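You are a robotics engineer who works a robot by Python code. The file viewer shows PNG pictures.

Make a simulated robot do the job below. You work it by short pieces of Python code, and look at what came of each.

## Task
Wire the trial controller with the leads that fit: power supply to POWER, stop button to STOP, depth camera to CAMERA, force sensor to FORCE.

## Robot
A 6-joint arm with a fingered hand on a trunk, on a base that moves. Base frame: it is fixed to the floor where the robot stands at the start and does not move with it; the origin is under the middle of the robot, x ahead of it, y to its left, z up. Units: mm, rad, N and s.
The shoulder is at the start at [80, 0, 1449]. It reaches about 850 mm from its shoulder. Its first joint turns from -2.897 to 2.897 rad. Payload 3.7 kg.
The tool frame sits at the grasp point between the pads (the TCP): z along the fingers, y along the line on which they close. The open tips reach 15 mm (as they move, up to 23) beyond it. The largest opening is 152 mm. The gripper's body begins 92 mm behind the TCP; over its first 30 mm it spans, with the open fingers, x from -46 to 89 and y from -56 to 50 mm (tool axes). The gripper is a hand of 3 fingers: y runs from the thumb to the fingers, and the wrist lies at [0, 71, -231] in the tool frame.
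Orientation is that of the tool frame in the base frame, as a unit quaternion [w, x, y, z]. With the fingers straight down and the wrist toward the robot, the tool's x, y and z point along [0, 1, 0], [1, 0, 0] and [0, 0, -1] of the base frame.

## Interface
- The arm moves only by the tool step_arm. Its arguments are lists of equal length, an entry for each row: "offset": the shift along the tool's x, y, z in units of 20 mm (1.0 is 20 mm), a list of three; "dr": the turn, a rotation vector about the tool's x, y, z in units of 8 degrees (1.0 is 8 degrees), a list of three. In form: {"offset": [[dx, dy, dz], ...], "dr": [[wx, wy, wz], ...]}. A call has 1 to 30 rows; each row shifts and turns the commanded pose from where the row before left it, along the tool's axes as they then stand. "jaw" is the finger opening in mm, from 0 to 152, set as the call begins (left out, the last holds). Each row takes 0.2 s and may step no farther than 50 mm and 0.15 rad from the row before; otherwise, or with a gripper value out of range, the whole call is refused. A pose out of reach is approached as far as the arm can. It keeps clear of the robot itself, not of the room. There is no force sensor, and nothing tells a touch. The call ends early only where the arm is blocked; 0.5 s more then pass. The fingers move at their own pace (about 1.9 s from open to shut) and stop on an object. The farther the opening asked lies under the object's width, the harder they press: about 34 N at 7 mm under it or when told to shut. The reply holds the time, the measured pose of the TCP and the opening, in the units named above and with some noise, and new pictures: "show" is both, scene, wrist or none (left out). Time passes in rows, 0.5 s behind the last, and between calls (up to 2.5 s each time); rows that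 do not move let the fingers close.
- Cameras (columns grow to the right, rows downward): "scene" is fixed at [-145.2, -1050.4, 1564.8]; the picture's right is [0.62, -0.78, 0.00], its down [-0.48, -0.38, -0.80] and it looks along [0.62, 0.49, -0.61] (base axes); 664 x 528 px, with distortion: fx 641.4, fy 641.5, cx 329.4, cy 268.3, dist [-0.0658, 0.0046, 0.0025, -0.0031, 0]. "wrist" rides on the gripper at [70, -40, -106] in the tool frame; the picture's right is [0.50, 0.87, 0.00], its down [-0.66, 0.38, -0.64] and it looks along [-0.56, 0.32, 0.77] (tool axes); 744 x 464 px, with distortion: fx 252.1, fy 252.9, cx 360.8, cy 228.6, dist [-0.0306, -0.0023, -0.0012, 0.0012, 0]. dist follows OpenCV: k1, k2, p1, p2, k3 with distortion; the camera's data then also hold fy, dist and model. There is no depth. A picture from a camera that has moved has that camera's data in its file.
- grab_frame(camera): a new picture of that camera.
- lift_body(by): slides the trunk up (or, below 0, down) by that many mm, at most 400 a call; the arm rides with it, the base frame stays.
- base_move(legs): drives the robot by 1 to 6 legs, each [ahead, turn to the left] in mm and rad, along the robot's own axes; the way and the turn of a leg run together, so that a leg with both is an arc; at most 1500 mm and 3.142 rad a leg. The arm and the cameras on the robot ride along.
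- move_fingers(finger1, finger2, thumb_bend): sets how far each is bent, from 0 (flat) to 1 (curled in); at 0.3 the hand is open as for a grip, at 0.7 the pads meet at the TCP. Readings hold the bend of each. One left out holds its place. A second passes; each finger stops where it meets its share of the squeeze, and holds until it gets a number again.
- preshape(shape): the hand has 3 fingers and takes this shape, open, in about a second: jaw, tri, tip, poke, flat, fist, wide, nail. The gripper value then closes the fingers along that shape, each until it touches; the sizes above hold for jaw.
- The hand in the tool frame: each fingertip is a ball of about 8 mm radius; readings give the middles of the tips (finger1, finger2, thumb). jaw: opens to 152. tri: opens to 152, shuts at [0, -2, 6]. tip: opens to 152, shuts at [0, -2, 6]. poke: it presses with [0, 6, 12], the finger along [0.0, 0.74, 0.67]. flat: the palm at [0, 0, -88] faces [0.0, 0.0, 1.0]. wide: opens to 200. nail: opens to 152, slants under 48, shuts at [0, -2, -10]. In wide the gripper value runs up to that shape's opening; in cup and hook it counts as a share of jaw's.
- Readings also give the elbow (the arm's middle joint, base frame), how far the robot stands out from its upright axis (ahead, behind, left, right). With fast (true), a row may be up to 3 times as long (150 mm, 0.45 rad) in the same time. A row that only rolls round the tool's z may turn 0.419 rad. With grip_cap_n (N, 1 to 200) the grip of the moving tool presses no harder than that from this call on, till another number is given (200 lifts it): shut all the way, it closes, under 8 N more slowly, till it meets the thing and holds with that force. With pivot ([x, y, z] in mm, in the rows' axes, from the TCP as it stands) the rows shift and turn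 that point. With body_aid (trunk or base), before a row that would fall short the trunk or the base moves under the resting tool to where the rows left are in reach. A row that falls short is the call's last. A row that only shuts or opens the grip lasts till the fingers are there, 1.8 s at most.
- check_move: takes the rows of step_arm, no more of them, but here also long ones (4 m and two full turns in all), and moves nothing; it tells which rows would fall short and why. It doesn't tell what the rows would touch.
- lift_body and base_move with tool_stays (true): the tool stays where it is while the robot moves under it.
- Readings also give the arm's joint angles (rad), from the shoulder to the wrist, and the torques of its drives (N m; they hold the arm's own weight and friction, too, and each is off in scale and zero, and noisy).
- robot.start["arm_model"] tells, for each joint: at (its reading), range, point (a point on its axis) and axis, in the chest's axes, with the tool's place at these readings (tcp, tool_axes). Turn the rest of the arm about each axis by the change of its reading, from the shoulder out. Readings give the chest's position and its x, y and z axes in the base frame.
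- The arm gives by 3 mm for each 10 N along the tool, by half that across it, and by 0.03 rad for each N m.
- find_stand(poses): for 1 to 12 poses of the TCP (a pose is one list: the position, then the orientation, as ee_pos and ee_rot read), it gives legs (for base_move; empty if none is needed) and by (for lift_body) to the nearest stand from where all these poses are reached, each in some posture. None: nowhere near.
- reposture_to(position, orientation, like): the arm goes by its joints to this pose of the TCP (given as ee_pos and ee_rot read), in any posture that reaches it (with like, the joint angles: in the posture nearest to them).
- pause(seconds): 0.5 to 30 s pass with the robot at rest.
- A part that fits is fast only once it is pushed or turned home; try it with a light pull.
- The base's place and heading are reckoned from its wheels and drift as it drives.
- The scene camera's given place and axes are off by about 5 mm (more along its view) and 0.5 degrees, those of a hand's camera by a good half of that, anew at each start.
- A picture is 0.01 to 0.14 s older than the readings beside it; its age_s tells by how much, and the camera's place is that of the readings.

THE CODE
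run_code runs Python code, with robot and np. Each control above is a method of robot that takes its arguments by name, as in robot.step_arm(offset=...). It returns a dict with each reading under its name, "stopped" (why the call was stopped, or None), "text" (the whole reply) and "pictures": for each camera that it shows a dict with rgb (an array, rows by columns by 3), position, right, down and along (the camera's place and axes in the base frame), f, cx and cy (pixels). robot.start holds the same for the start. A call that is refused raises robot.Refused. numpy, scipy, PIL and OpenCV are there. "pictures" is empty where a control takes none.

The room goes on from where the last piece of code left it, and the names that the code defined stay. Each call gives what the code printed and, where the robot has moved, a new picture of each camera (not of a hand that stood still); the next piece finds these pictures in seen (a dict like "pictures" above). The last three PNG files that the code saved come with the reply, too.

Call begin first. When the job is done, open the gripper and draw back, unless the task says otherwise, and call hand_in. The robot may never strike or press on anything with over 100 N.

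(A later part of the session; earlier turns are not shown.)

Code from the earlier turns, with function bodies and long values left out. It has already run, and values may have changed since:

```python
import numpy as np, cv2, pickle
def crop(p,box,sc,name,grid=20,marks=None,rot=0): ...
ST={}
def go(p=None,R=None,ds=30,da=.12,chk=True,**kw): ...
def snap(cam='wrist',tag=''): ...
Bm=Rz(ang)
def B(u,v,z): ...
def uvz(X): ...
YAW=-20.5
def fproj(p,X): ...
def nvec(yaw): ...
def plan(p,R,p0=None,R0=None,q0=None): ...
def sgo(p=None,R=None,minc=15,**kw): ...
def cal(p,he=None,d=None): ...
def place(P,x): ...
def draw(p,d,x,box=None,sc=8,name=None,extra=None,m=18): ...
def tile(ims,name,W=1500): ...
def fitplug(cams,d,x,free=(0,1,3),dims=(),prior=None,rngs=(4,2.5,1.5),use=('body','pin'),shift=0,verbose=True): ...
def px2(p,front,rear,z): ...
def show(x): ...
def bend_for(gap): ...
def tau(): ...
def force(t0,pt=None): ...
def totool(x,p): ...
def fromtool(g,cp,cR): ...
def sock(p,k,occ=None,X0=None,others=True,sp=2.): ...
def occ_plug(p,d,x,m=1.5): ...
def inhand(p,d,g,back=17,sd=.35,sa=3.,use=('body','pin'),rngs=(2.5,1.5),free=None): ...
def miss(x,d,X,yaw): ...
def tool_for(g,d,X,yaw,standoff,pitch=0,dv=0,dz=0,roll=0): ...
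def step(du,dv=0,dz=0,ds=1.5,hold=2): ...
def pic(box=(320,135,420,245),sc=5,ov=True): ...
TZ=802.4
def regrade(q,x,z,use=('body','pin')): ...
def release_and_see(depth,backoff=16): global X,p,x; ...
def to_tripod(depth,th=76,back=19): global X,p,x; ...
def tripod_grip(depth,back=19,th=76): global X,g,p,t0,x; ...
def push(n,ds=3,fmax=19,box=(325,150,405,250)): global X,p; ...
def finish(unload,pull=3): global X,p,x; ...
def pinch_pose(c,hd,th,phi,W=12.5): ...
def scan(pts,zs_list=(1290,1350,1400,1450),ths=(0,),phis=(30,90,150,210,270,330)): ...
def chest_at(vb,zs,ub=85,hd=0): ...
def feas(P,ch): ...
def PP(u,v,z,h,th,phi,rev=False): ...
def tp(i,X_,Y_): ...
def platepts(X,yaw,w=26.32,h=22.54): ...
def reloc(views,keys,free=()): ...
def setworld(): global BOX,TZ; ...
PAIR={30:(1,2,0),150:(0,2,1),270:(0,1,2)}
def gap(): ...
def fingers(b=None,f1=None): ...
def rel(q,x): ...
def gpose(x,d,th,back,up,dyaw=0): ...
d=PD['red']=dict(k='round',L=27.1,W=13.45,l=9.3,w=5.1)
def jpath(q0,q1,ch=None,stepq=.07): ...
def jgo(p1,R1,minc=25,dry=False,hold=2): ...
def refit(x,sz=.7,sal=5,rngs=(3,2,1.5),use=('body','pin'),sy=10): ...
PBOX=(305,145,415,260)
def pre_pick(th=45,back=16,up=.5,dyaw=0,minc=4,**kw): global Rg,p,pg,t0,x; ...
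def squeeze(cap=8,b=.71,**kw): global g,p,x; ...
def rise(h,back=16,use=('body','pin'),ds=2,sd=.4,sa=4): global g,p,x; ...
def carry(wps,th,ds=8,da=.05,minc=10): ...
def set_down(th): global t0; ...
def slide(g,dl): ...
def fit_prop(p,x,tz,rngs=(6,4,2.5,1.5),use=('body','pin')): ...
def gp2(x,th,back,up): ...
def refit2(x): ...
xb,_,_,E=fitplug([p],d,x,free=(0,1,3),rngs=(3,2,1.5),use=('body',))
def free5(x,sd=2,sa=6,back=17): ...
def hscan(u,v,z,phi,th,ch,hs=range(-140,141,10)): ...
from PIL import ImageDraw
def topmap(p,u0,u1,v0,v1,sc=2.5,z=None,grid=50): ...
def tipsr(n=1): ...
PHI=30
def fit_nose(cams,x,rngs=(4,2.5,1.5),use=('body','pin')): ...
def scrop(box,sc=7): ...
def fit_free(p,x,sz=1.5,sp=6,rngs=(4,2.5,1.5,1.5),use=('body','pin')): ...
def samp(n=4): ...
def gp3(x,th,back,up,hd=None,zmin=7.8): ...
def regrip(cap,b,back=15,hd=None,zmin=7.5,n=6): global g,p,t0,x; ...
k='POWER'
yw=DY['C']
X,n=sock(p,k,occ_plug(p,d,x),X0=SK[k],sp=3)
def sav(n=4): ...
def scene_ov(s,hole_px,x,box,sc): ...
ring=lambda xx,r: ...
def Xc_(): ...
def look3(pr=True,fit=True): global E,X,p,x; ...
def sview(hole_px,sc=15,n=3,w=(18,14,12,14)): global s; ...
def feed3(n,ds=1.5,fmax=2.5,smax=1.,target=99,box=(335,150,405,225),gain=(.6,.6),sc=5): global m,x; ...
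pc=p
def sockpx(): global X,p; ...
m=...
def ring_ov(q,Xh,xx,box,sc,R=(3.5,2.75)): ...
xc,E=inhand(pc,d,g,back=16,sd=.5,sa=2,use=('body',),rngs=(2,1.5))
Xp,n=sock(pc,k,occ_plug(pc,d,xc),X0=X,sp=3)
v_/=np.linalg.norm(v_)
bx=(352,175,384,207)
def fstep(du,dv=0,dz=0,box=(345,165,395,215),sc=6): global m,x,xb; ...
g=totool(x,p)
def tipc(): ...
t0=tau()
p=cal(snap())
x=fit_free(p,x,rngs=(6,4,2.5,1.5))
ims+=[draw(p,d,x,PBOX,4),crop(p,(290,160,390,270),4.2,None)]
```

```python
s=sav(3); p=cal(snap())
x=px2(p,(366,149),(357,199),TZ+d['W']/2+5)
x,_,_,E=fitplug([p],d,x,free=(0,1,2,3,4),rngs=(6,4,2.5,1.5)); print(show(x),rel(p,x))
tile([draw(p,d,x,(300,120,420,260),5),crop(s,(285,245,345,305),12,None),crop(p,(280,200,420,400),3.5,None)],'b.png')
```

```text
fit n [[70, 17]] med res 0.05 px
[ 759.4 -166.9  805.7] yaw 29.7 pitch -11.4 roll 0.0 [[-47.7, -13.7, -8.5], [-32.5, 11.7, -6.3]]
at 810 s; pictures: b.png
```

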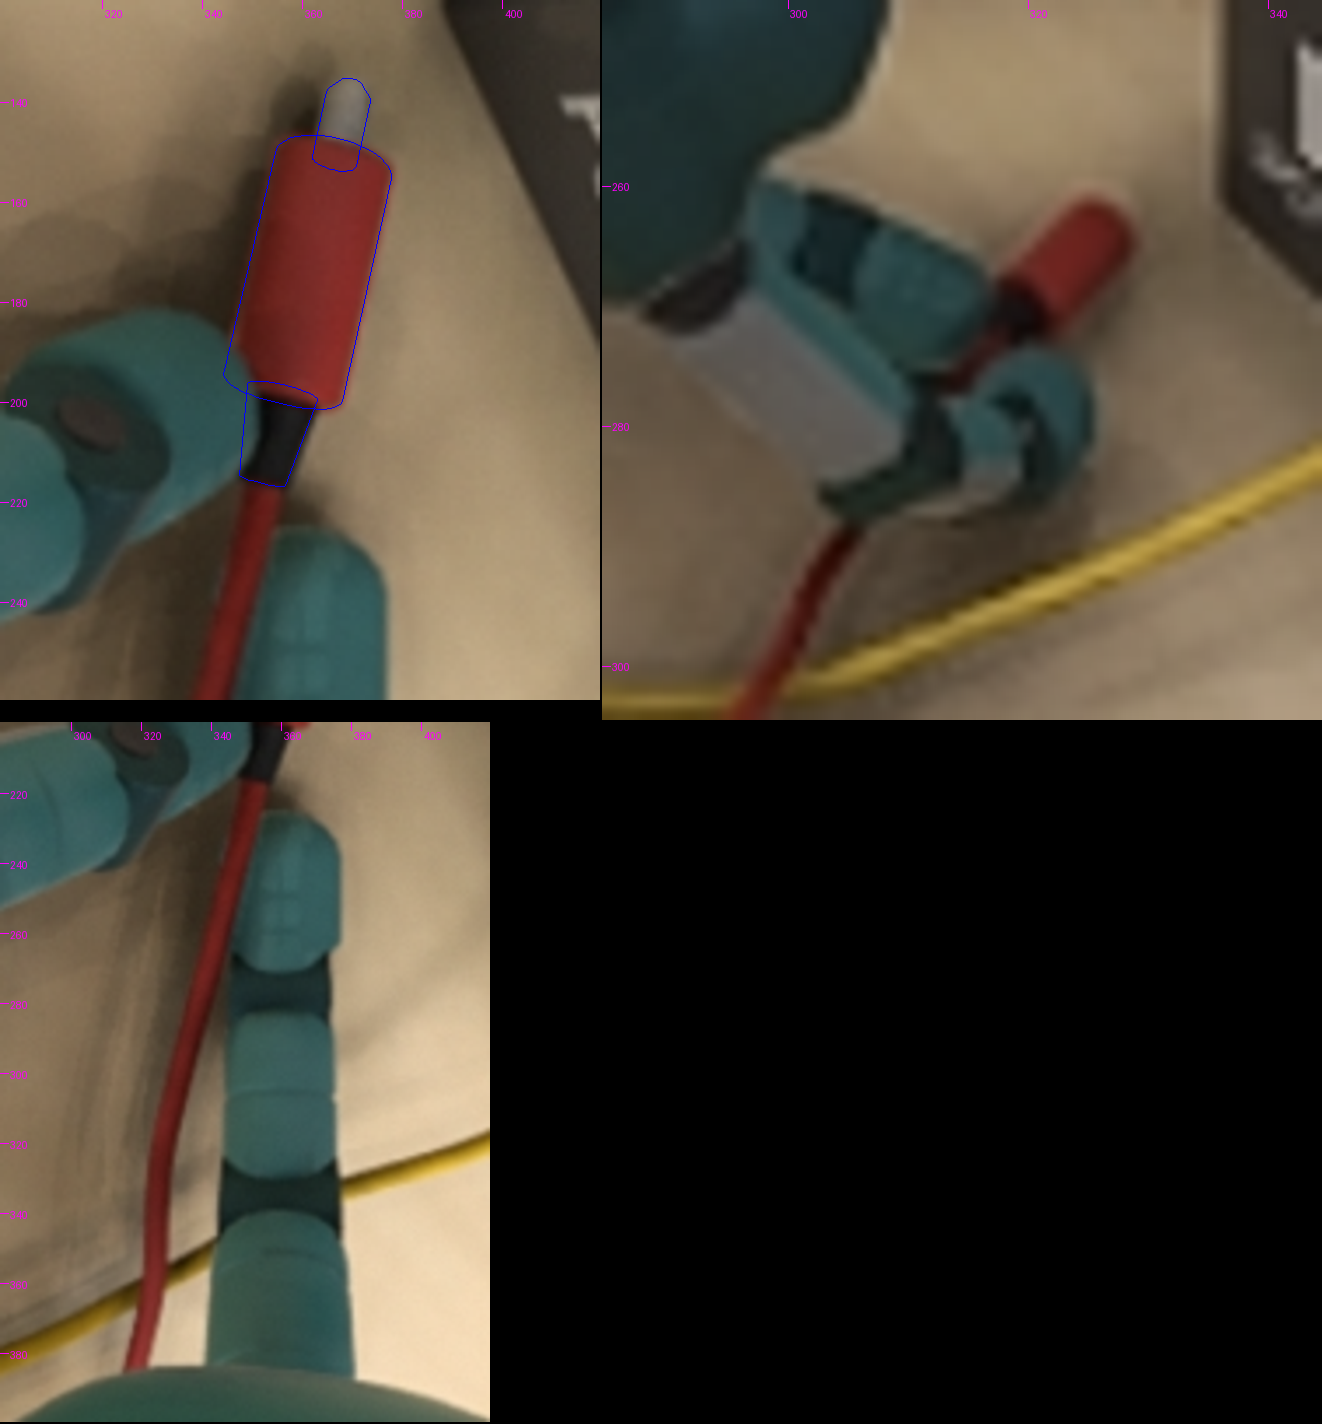

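```python
go(ST['cp']+[0,0,3],ds=2); fingers(bend_for(22)); go(ST['cp']+[0,0,4],ds=2); fingers(bend_for(34)); go(ST['cp']+[0,0,22],ds=4,hold=2)
p=cal(snap()); s=sav(2)
tile([crop(p,(280,110,420,280),4.5,None),crop(s,(285,245,345,305),12,None)],'b.png')
```

```text
at 817 s; pictures: scene, wrist, b.png
```

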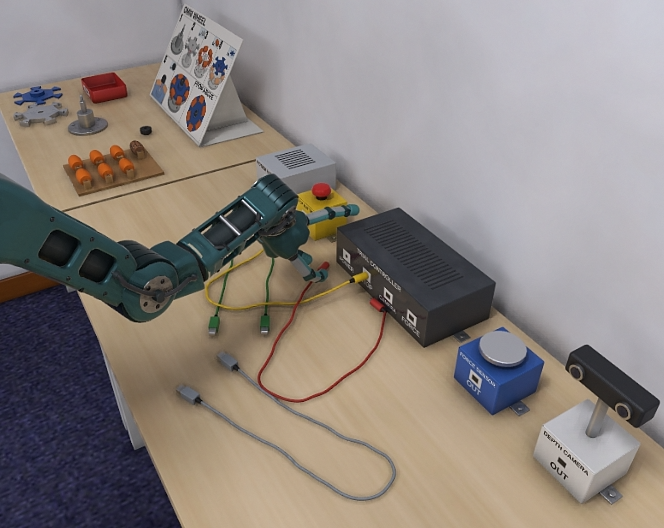

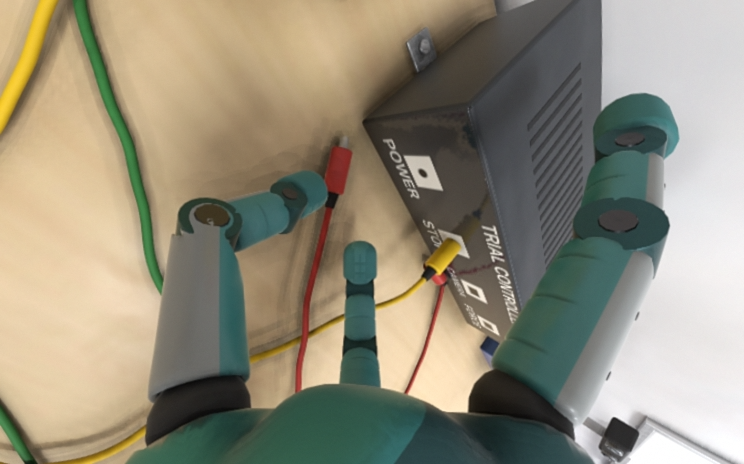

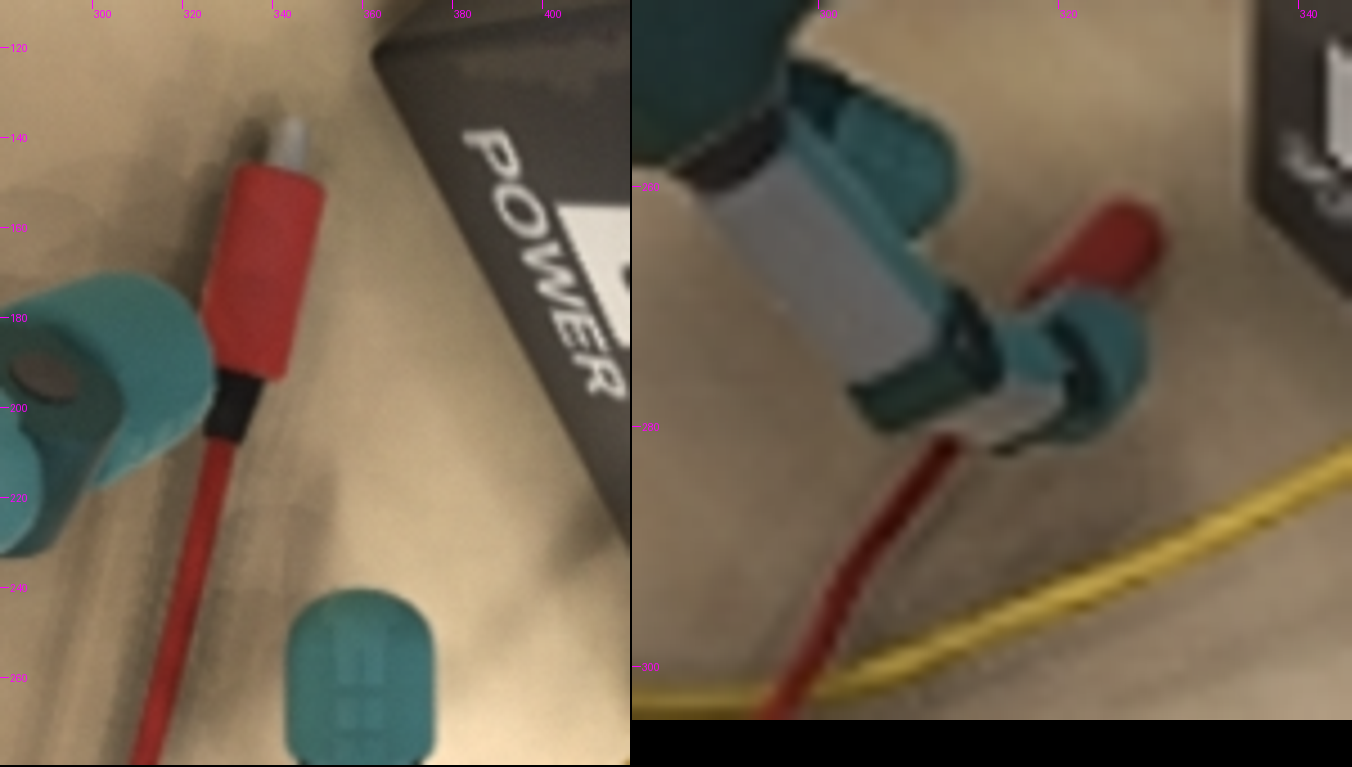

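```python
x=px2(p,(341,149),(333,192),TZ+d['W']/2); x=fit_free(p,x,rngs=(6,4,2.5,1.5))
RBOX=(320,115,420,245)
def gpr(x,th,back,z,wg=6,hd=None):
    c=place(np.array([[-back,0,0.]]),x)[0]; c[2]=z if z is not None else c[2]
    return pinch_pose(c,x[3] if hd is None else np.radians(YAW+hd),th,PHI,wg)
th=45
pg,Rg=gpr(x,th,d['L']+9,TZ+8.5,wg=11); print(plan(pg+[0,0,20],Rg))
sgo(pg+[0,0,22],Rg,ds=6,da=.06,minc=5); fingers(bend_for(15)); go(pg+[0,0,8],Rg,ds=3,hold=2); t0=tau()
p=cal(snap()); x=fit_free(p,x,rngs=(6,4,2.5,1.5))
tile([draw(p,d,x,RBOX,5),crop(p,RBOX,5,None),scrop((285,245,345,305),8)],'b.png')
```

```text
fit n [[59, 15]] med res 0.06 px
[ 759.2 -165.9  808. ] yaw 30.4 pitch -10.7 roll 0.0 [[-61.8, -21.5, 13.3], [-35.6, 21.9, 17.6]]
(np.float64(0.5476983251610925), np.float64(14.849138135413), array([-0.202,  0.625,  0.   ,  0.949,  0.686, -1.459,  0.432]))
  fit n [[58, 3]] med res 0.07 px
[ 759.1 -165.4  808.4] yaw 33.3 pitch -6.2 roll 0.0 [[-37.4, -14.0, 4.1], [-36.6, 17.2, 4.1]]
at 823 s; pictures: scene, wrist, b.png
```

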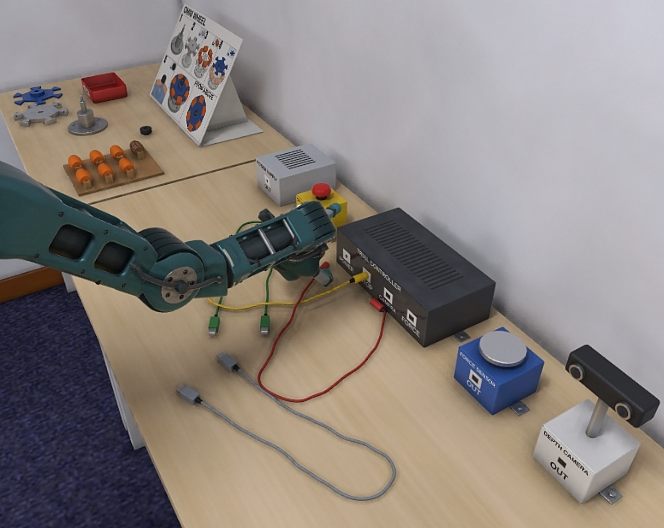

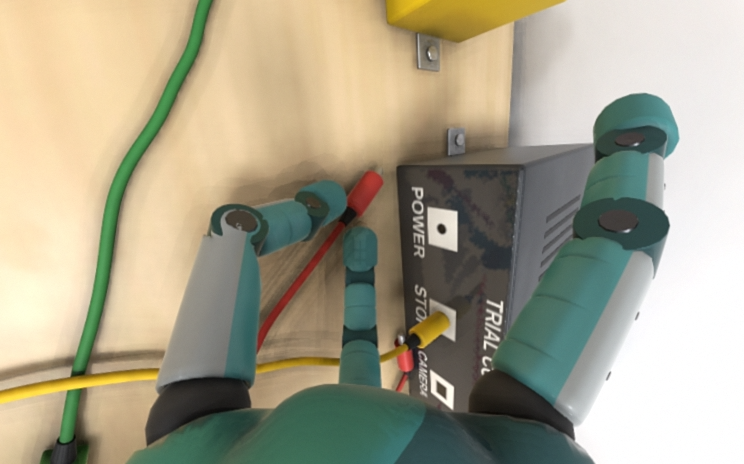

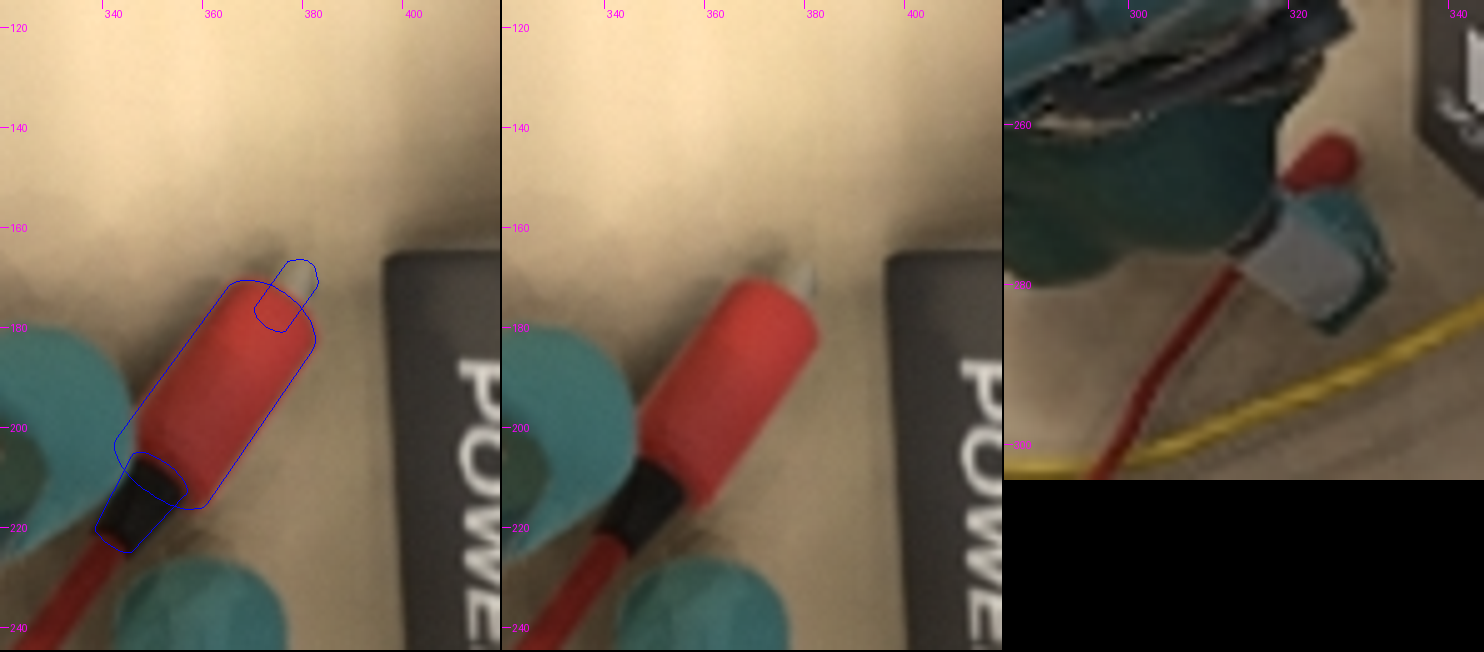

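```python
pg,Rg=gpr(x,th,d['L']+8.5,TZ+11.3,wg=9); print(uvz(pg),uvz(ST['cp']))
fingers(bend_for(11)); go(pg,Rg,ds=1.5,hold=2,grip_cap_n=12); p=cal(snap()); x=fit_free(p,x); print(force(t0),gap()); ims=[draw(p,d,x,RBOX,4.5)]
fingers(.74); samp(3); p=cal(snap()); x=fit_free(p,x,rngs=(6,4,2.5,1.5)); print(force(t0))
tile(ims+[draw(p,d,x,RBOX,4.5),crop(p,RBOX,4.5,None)],'b.png')
```

```text
[ 729.9 -184.2  821.3] [ 729.4 -183.1  827. ]
  fit n [[61, 2]] med res 0.09 px
[ 758.7 -164.8  807.9] yaw 35.6 pitch -3.2 roll 0.0 [[-37.4, -13.0, 0.9], [-36.3, 14.9, 0.9]]
[-0.9 -0.9  2. ] 11.9
826.8 [(12.6, -0.6, 4.8), (5.9, 0.1, 5.1)] 0.6
827.3 [(12.6, -0.6, 4.8), (5.9, 0.1, 5.1)] 0.6
827.8 [(12.6, -0.6, 4.8), (5.9, 0.1, 5.1)] 0.6
  fit n [[55, 3]] med res 0.09 px
[ 762.  -168.4  807.5] yaw 29.7 pitch -4.9 roll 0.0 [[-36.2, -9.3, 3.3], [-35.1, 7.1, 5.3]]
[-1.1 -1.   2. ]
at 828 s; pictures: scene, wrist, b.png
```

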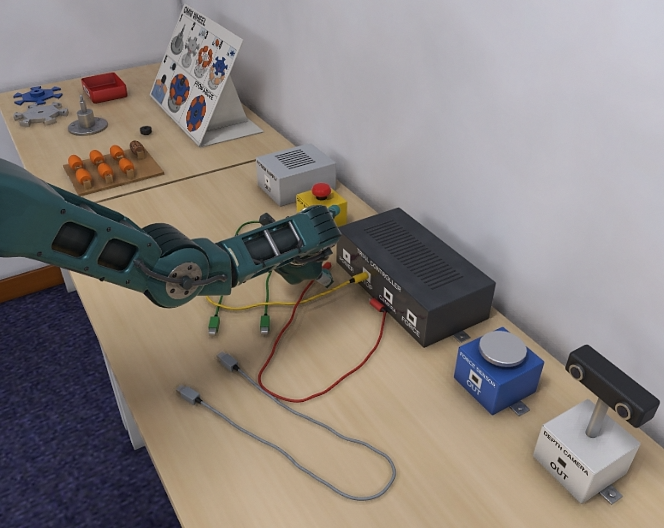

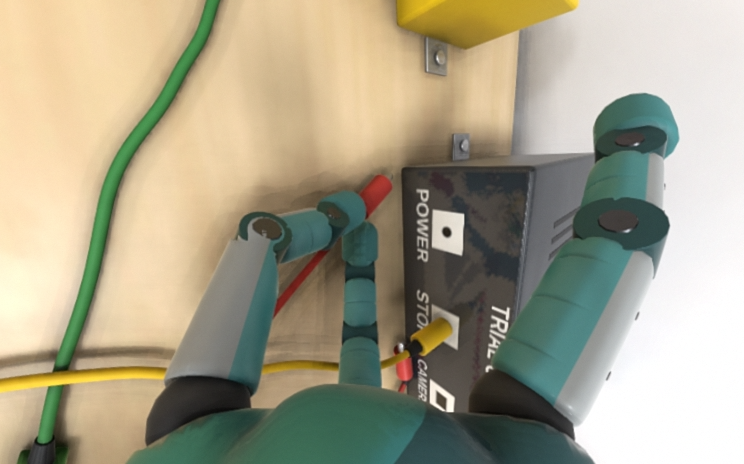

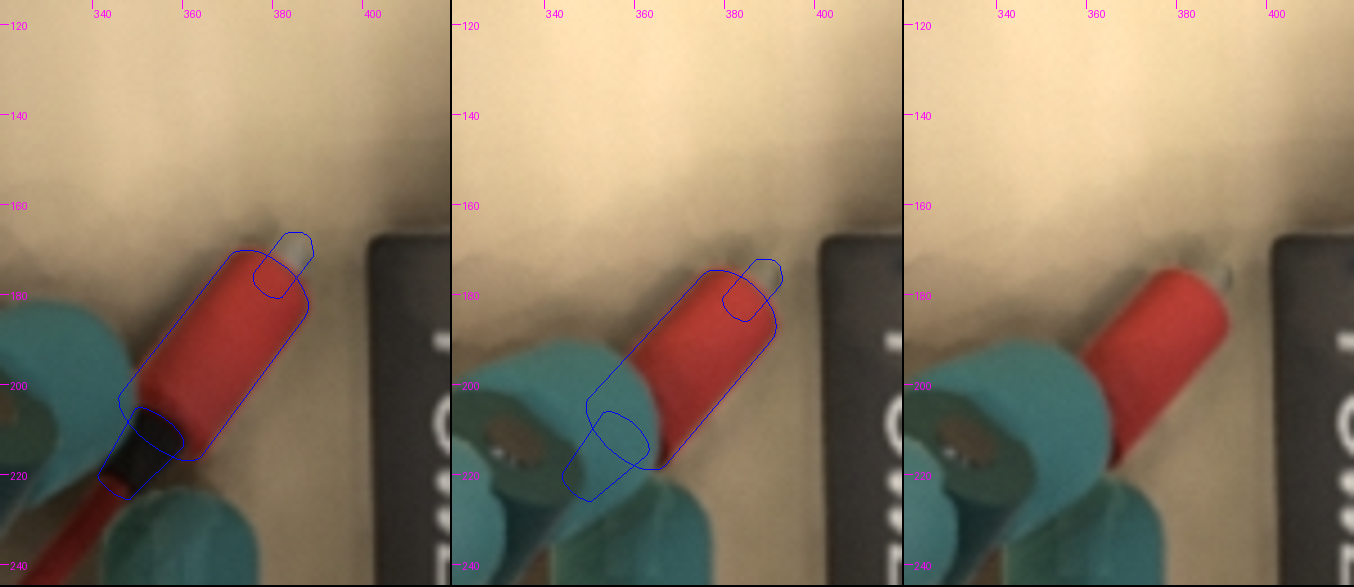

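```python
g=totool(x,p); ims=[crop(p,RBOX,4.5,None)]
go(ST['cp']+[0,0,6],ds=2,hold=2); p=cal(snap()); print(tipsr(),gap())
x,_,_,E=fitplug([p],d,x,free=(0,1,2,3,4),rngs=(6,4,2.5,1.5),use=('body',)); print(show(x),rel(p,x))
tile(ims+[draw(p,d,x,RBOX,4.5),scrop((300,245,345,295),11)],'b.png')
```

```text
([(113.5, 0.3, -12.2), (11.1, 0.3, 5.3), (4.6, 0.3, 4.8)], [0.04, 0.7, 0.72]) -1.8
  fit n [[44]] med res 0.04 px
[ 763.4 -168.3  805.9] yaw 24.3 pitch -14.8 roll 0.0 [[-38.2, -10.4, 3.9], [-38.8, 3.4, 6.9]]
at 829 s; pictures: scene, wrist, b.png
```

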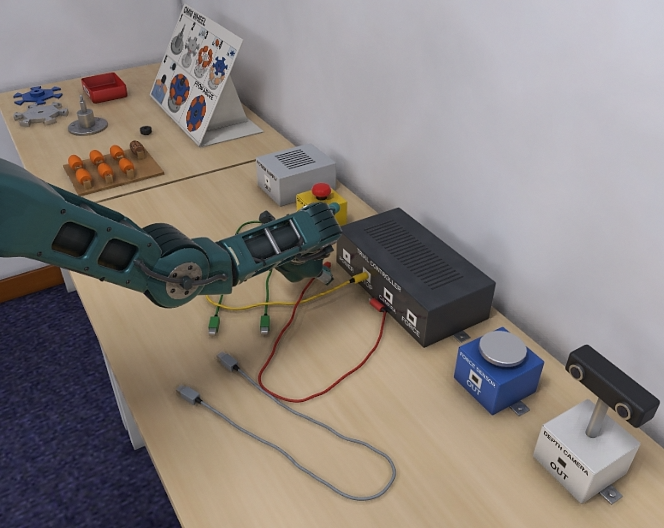

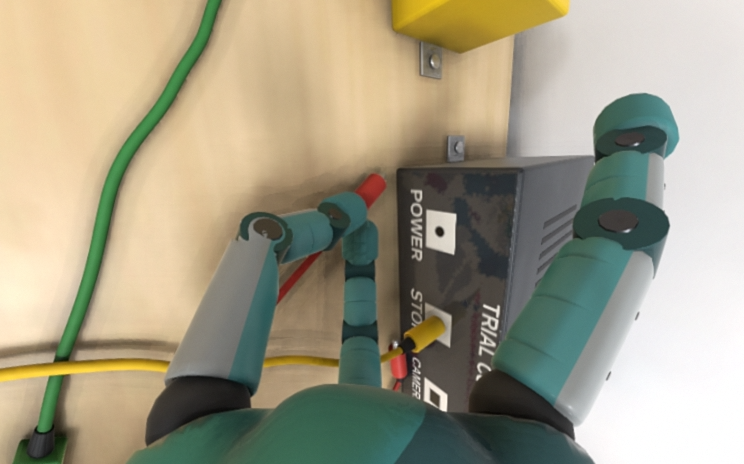

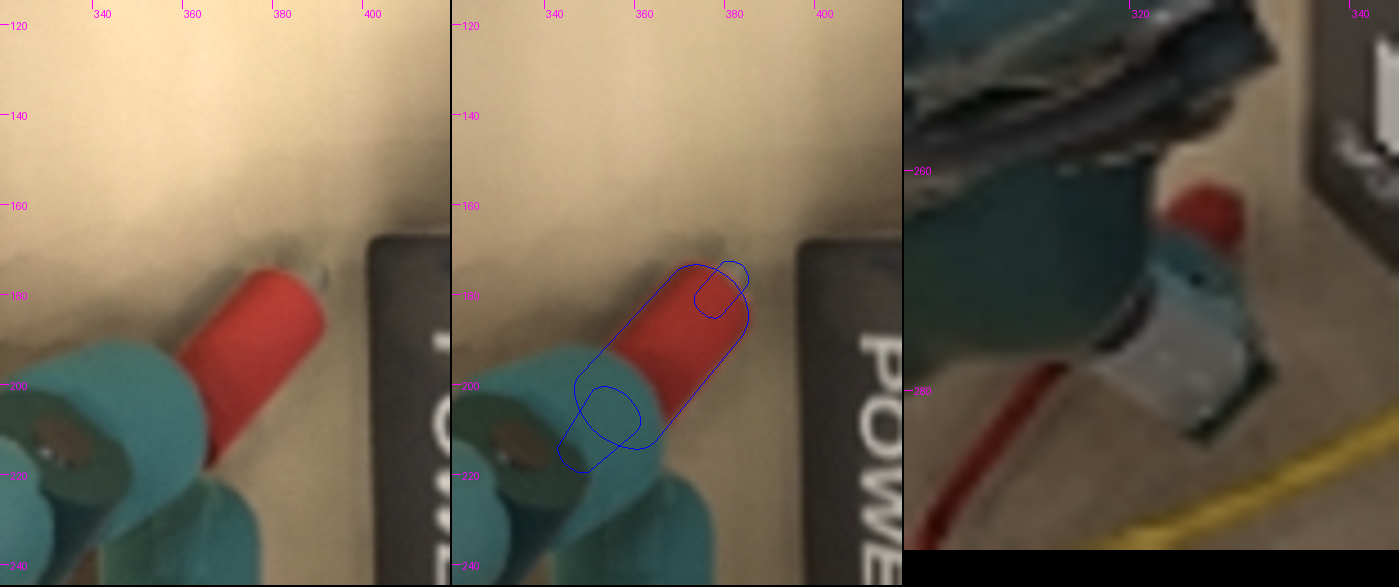

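```python
fingers(bend_for(14)); p=cal(snap()); x=fit_free(p,x,sp=12,rngs=(6,4,2.5,1.5)); ims=[draw(p,d,x,RBOX,3.7)]; t0=tau()
pg,Rg=gpr(x,th,d['L']+8,TZ+8.6,wg=10,hd=30); print(uvz(pg),uvz(ST['cp']))
go(pg+[0,0,3],Rg,ds=2,hold=1); fingers(bend_for(10)); go(pg,Rg,ds=1.5,hold=2); p=cal(snap()); x=fit_free(p,x,sp=12,rngs=(6,4,2.5,1.5)); print(force(t0),gap(),tipc()[2]-TZ); ims.append(draw(p,d,x,RBOX,3.7))
tile(ims+[crop(p,RBOX,3.7,None)],'b.png')
```

```text
fit n [[59, 5]] med res 0.07 px
[ 760.  -166.5  808.1] yaw 29.9 pitch -7.8 roll 0.0 [[-36.8, -15.8, 4.2], [-38.9, 14.8, 3.7]]
[ 730.5 -183.2  818.8] [ 729.9 -184.2  827.3]
  fit n [[62, 1]] med res 0.06 px
[ 760.2 -166.   807.9] yaw 30.4 pitch -6.6 roll 0.0 [[-36.5, -14.8, -3.1], [-35.1, 13.1, -3.4]]
[-0.3  1.3  1.2] 11.9 7.829463619590001
at 834 s; pictures: scene, wrist, b.png
```

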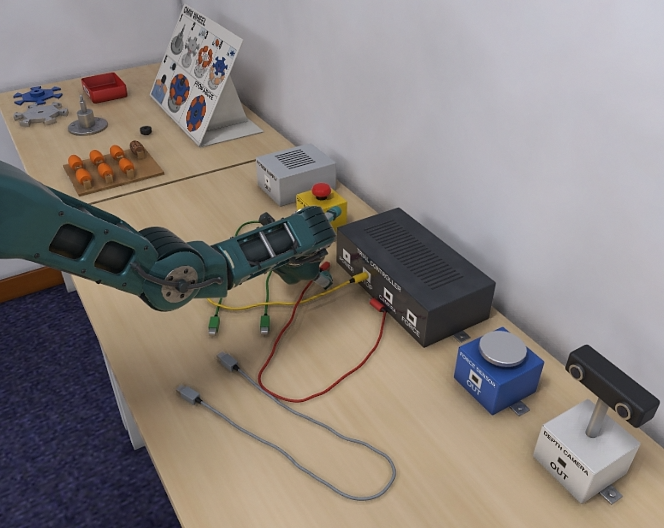

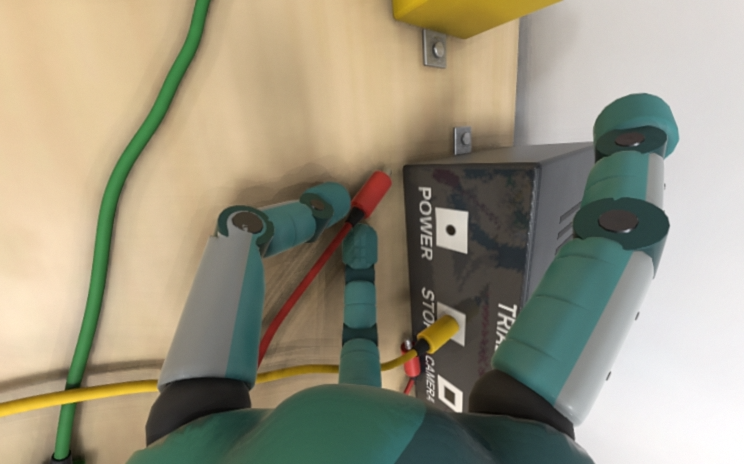

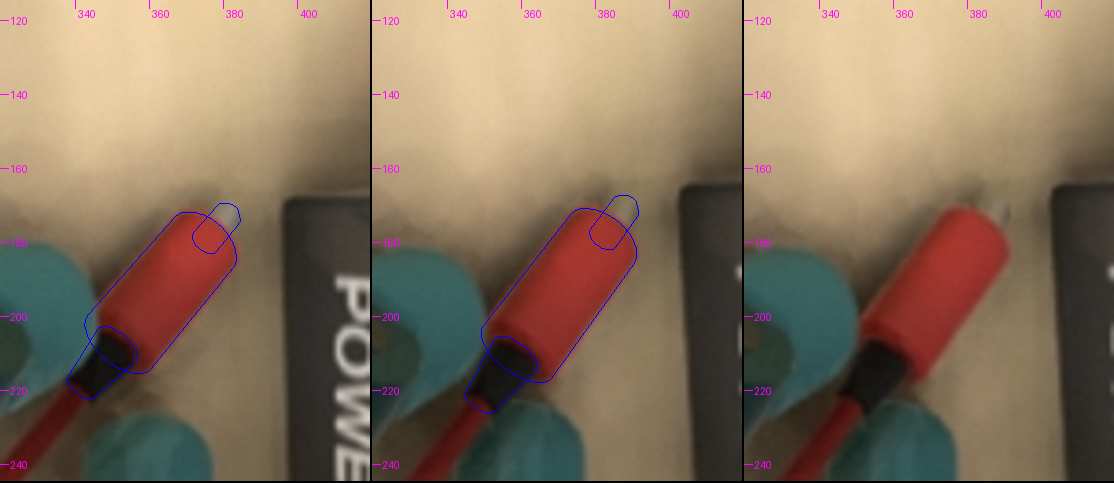

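```python
fingers(.74); samp(2); p=cal(snap()); x=fit_free(p,x,sp=12,rngs=(6,4,2.5,1.5),use=('body',)); print(force(t0)); ims=[draw(p,d,x,RBOX,4.5)]
go(ST['cp']+[0,0,7],ds=2,hold=2); p=cal(snap()); print(tipsr(),gap())
x[2]+=5
x,_,_,E=fitplug([p],d,x,free=(0,1,2,3,4),rngs=(6,4,2.5,1.5),use=('body',)); print(show(x),rel(p,x))
tile(ims+[draw(p,d,x,RBOX,4.5),scrop((300,245,345,295),11)],'b.png')
```

```text
835.0 [(11.5, -0.4, 5.2), (10.6, -0.2, 6.0)] 3.2
835.5 [(11.5, -0.4, 5.2), (10.6, -0.2, 6.0)] 3.2
  fit n [[61]] med res 0.08 px
[ 762.1 -166.1  808.2] yaw 29.5 pitch -5.7 roll 0.0 [[-36.1, -9.7, -0.4], [-35.7, 9.5, -1.0]]
[-0.4 -0.3  0.3]
([(113.5, 0.3, -12.2), (11.5, -0.4, 5.2), (10.6, -0.2, 6.0)], [0.04, 0.69, 0.69]) 3.2
  fit n [[59]] med res 0.09 px
[ 760.7 -166.1  815.3] yaw 27.8 pitch -9.4 roll 0.0 [[-34.5, -11.4, -2.6], [-34.6, 7.8, -3.3]]
at 837 s; pictures: scene, wrist, b.png
```

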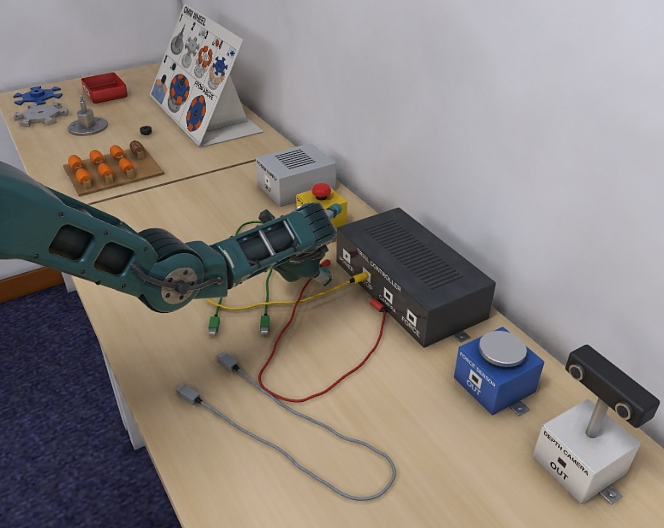

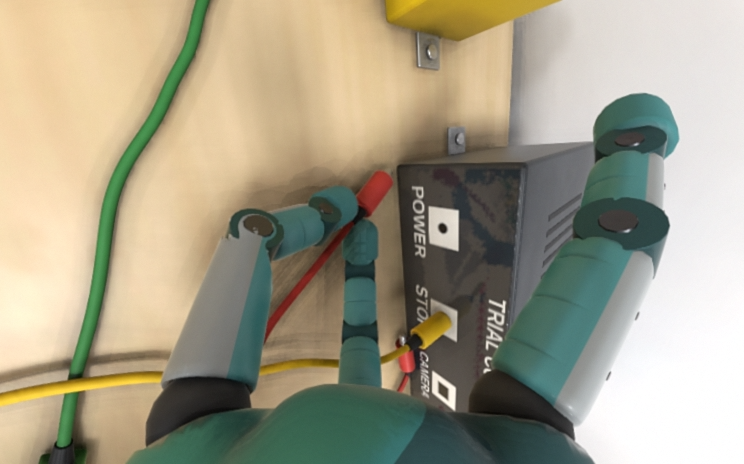

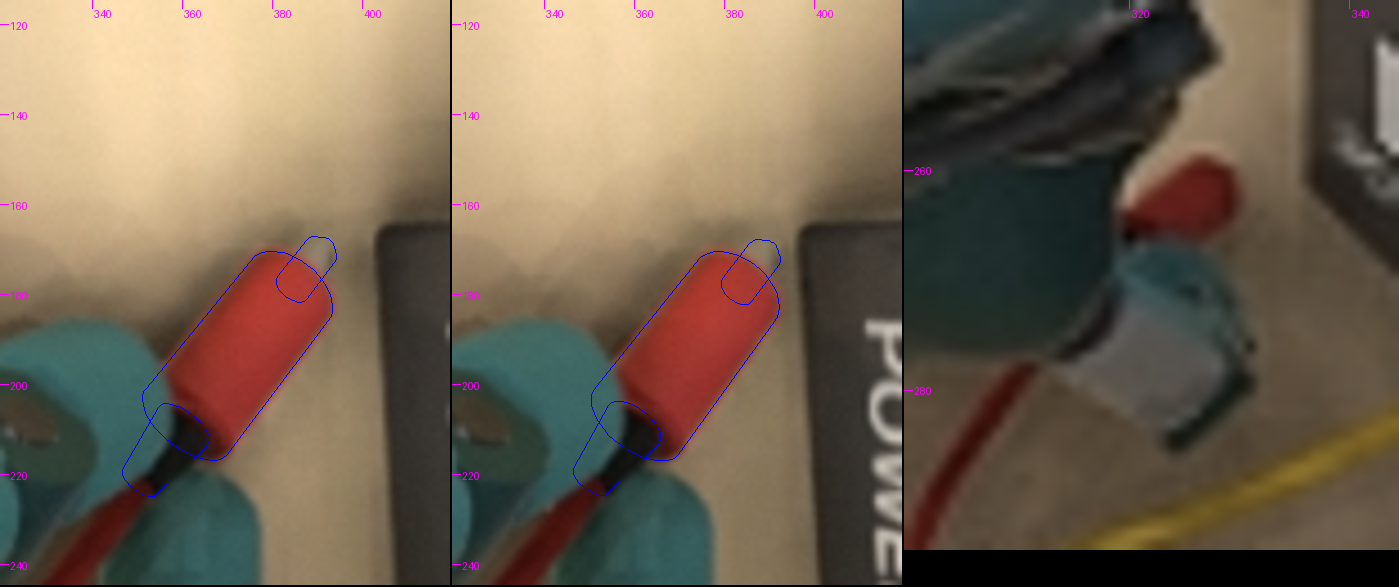

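```python
def rfit(sd=1.0,sa=3,rngs=(3,2,1.5),use=('body',),pr=True):
    global p,x
    p=cal(snap()); xg=fromtool(g,p['cp'],p['cR']); x,E=inhand(p,d,g,back=35,sd=sd,sa=sa,rngs=rngs,use=use)
    if pr: print(show(x),[len(e) for e in E],rel(p,x),gap(),'shift',((x[:3]-xg[:3])@Bm).round(1))
    return draw(p,d,x,RBOX,3.7)
x,_,_,E=fitplug([p],d,x,free=(0,1,2,3,4),rngs=(2,1.5),use=('body',),prior=lambda a,b:np.r_[(a[4]+np.radians(7))/np.radians(3),(np.mean(np.array(rel(p,a))[:,2])+1)/.7]); print(show(x),rel(p,x))
g=totool(x,p)
Xt=B(787,-176,TZ+16); pt,Rt=tool_for(g,d,Xt,yw,22); print(plan(pt,Rt))
sgo(pt,Rt,ds=4,da=.04,minc=3,hold=2); ims=[rfit()]; print(tipsr())
go(hold=3,grip_cap_n=24); samp(2); ims.append(rfit())
tile(ims+[scrop((290,245,345,300),9)],'b.png')
```

```text
fit n [[61]] med res 0.07 px
[ 761.1 -166.   815.1] yaw 29.1 pitch -7.6 roll 0.0 [[-35.2, -10.5, -1.4], [-34.9, 8.7, -2.0]]
(np.float64(0.6171691586122037), np.float64(5.484329524011059), array([-0.403,  0.407,  0.   ,  1.195,  0.442, -0.959,  1.028]))
[ 755.7 -174.5  816.2] yaw -0.2 pitch -1.3 roll 0.0 [58] [[-35.4, -10.5, -1.5], [-34.8, 8.7, -2.1]] 3.2 shift [ 0.   0.6 -0.7]
([(113.5, 0.3, -12.2), (11.5, -0.4, 5.2), (10.6, -0.2, 6.0)], [0.04, 0.69, 0.69])
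842.3 [(11.5, -0.4, 5.2), (10.6, -0.2, 6.0)] 3.2
842.8 [(11.5, -0.4, 5.2), (10.6, -0.2, 6.0)] 3.2
[ 755.7 -174.6  816.1] yaw -0.2 pitch -1.4 roll 0.0 [58] [[-35.4, -10.5, -1.5], [-34.8, 8.7, -2.1]] 3.2 shift [ 0.   0.6 -0.8]
at 843 s; pictures: scene, wrist, b.png
```

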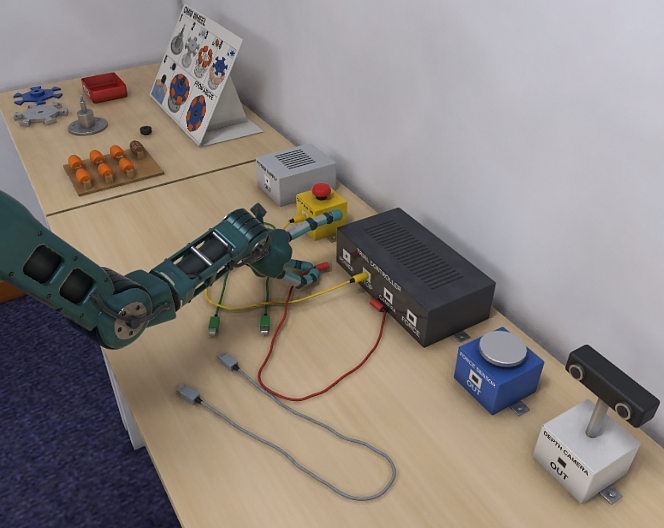

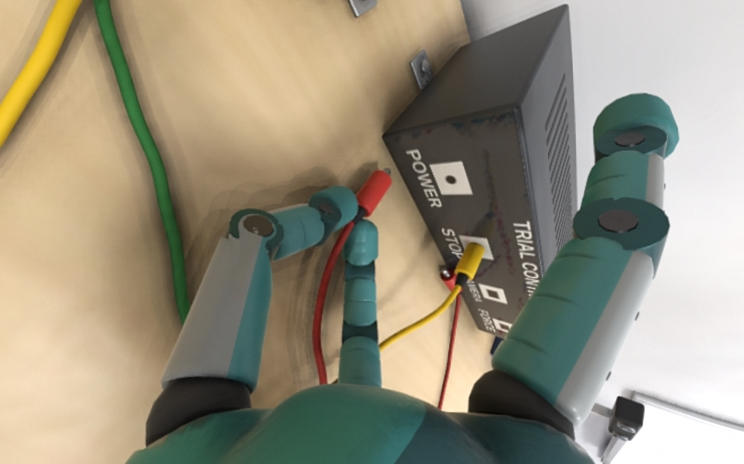

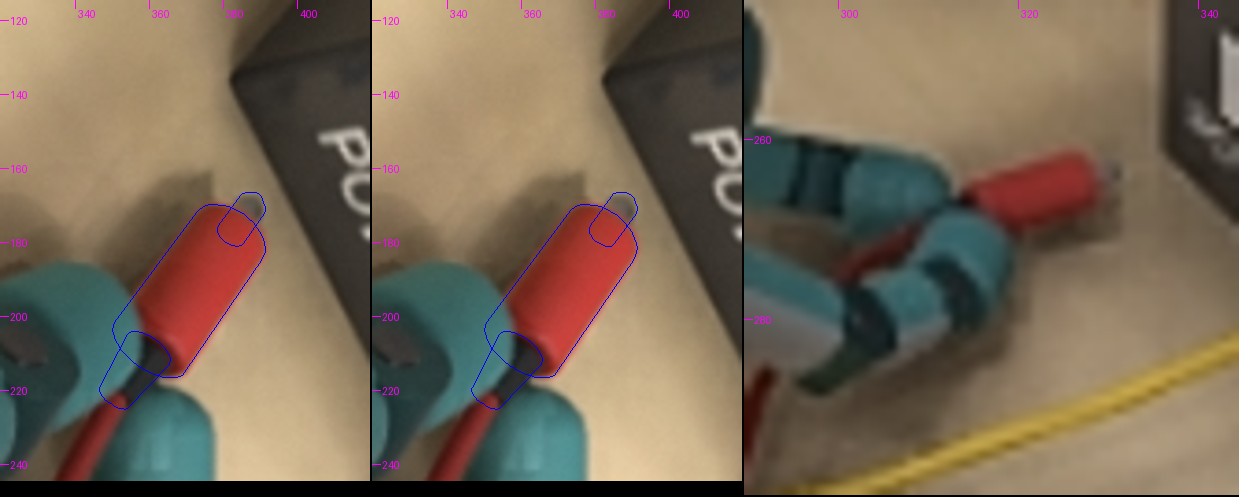

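```python
g=totool(x,p); step(14,0,0,ds=3); t0=tau(); ims=[]
for i in range(8):
    step(2,ds=1); F=force(t0); print(i,'F',F,tipsr()[0][1:]); ims.append(rfit(sd=2.5,sa=5,rngs=(5,3,1.5)))
    if F[0]<-11.5 or gap()<0.5: break
tile(ims,'b.png')
```

```text
0 F [ 4.1  2.  -3.5] [(11.5, -0.4, 5.2), (10.6, -0.2, 6.0)]
[ 771.4 -174.6  816.8] yaw 0.1 pitch -1.1 roll 0.0 [60] [[-35.1, -10.8, -2.0], [-34.4, 8.4, -2.6]] 3.2 shift [-0.3  0.5  0.7]
1 F [ 4.9  1.8 -4.1] [(11.5, -0.4, 5.2), (10.6, -0.2, 6.0)]
[ 773.4 -174.6  816.8] yaw -0.1 pitch -1.3 roll 0.0 [60] [[-35.0, -10.9, -2.1], [-34.4, 8.3, -2.7]] 3.2 shift [-0.4  0.4  0.7]
2 F [ 1.5  1.8 -3.3] [(11.5, -0.4, 5.2), (10.6, -0.2, 6.0)]
[ 774.9 -174.8  817.2] yaw -0.3 pitch -1.0 roll 0.0 [59] [[-34.5, -10.9, -2.2], [-33.9, 8.3, -2.8]] 3.2 shift [-0.9  0.4  1. ]
3 F [ 0.3  2.7 -4.9] [(11.1, 0.8, 5.0), (10.6, -0.2, 6.0)]
[ 776.3 -174.4  817.7] yaw 0.2 pitch -0.3 roll 0.0 [59] [[-34.6, -10.1, -3.0], [-33.3, 8.2, -3.1]] 2.4 shift [-1.5  0.7  1.6]
4 F [-3.   2.7 -3.8] [(10.3, 0.5, 5.0), (10.6, -0.2, 6.0)]
[ 778.  -175.   818.1] yaw -0.4 pitch 0.6 roll 0.0 [59] [[-34.0, -9.4, -2.4], [-33.1, 8.3, -2.9]] 1.8 shift [-1.7  0.3  2. ]
5 F [-5.3  2.  -3.2] [(10.3, 0.5, 5.0), (10.6, -0.2, 6.0)]
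[ 779.5 -175.3  818.5] yaw -0.9 pitch 0.9 roll 0.0 [57] [[-33.4, -9.5, -2.5], [-32.7, 8.3, -3.0]] 1.8 shift [-2.2  0.   2.3]
6 F [-6.7  2.8 -3.6] [(10.1, 1.1, 4.8), (10.6, -0.2, 6.0)]
[ 780.1 -174.8  819.8] yaw -0.8 pitch 2.0 roll 0.0 [58] [[-32.5, -9.4, -3.4], [-31.4, 7.9, -3.8]] 1.3 shift [-3.7  0.5  3.7]
7 F [-10.2   2.1  -2.4] [(10.1, 1.1, 4.8), (12.2, -0.5, 6.1)]
[ 781.4 -175.4  820.3] yaw -1.4 pitch 4.0 roll 0.0 [55] [[-31.8, -9.2, -2.9], [-31.6, 9.4, -4.1]] 2.6 shift [-4.4 -0.   4.2]
at 857 s; pictures: scene, wrist, b.png
```

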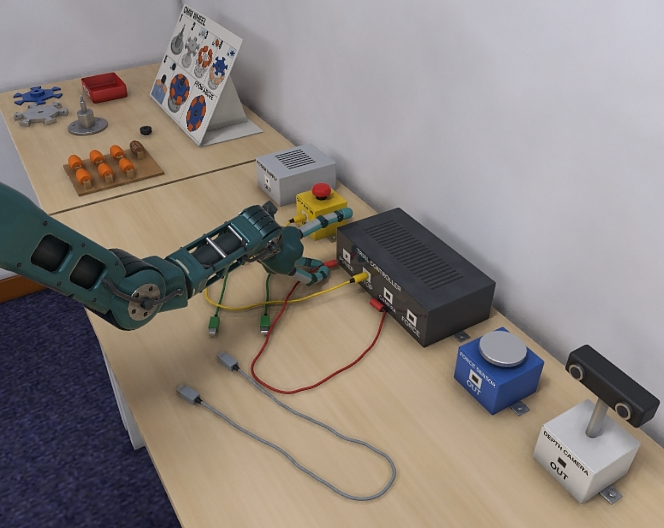

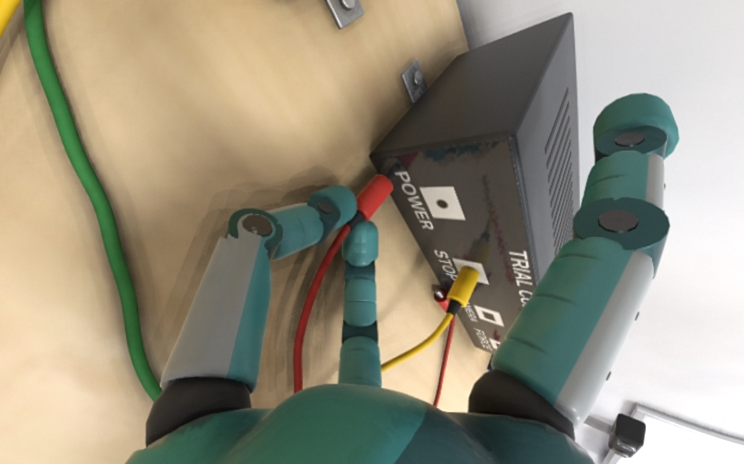

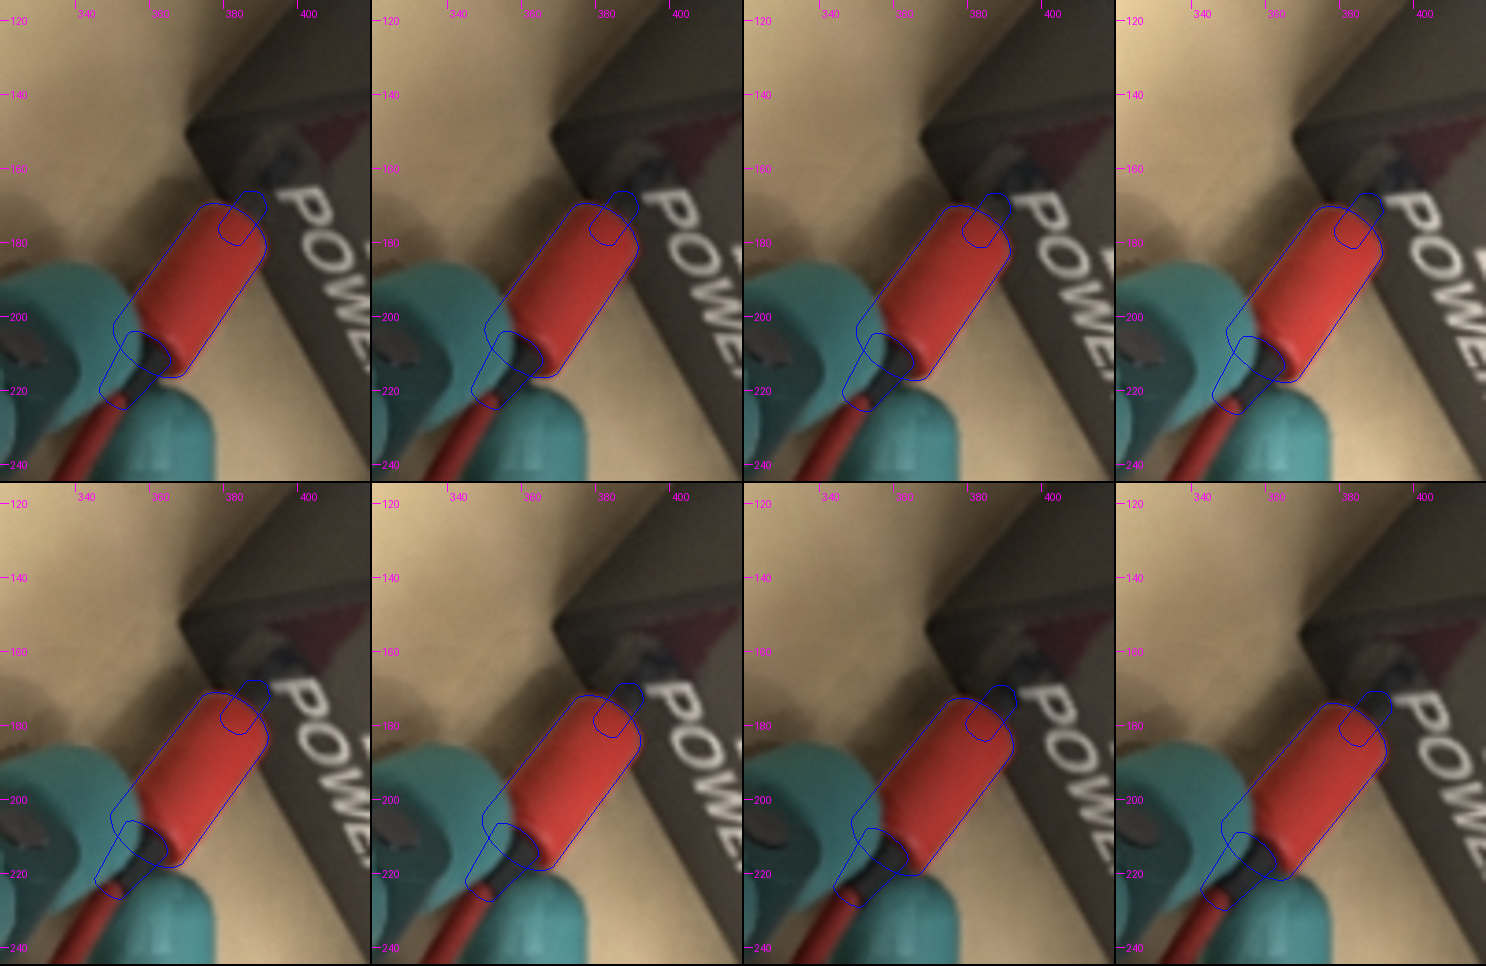

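```python
g=totool(x,p)
step(-8,ds=1); print(force(t0),tipsr(),gap()); ims=[rfit(sd=2.5,sa=5,rngs=(5,3,1.5))]; g=totool(x,p)
step(-14,ds=2); print(force(t0),tipsr(),gap()); ims.append(rfit(sd=2.5,sa=5,rngs=(5,3,1.5))); g=totool(x,p)
s=sav(3)
def scam(s,Xw,px):
    q=dict(s); off=np.array(px)-fproj(s,np.array(Xw)[None])[0]; q['cx']=s['cx']+off[0]; q['cy']=s['cy']+off[1]; return q
XP=B(783.2,-200.1,842.2); HP=(346.1,255.5)
sq=scam(s,XP,HP); print(fproj(sq,XP[None]),s.keys())
tile(ims+[draw(sq,d,x,(300,250,345,285),14)],'b.png')
```

```text
[ 0.5  1.8 -3. ] ([(113.5, 0.3, -12.2), (10.1, 1.1, 4.8), (11.9, 0.5, 6.6)], [0.04, 0.7, 0.69]) 2.8
[ 773.4 -173.9  819.9] yaw 0.6 pitch 2.7 roll 0.0 [55] [[-32.1, -9.4, -3.2], [-30.1, 9.3, -4.0]] 2.8 shift [ 0.   1.3 -0.4]
[ 4.5  2.  -3.7] ([(113.5, 0.3, -12.2), (10.1, 1.1, 4.8), (11.9, 0.5, 6.6)], [0.04, 0.7, 0.69]) 2.8
[ 760.  -173.7  818.9] yaw 0.1 pitch 1.3 roll 0.0 [55] [[-32.5, -9.4, -2.9], [-30.7, 9.3, -3.7]] 2.8 shift [ 0.6 -0.3 -1. ]
[[346.1 255.5]] dict_keys(['position', 'right', 'down', 'along', 'f', 'cx', 'cy', 'fy', 'dist', 'model', 'age_s', 'rgb'])
at 862 s; pictures: scene, wrist, b.png
```

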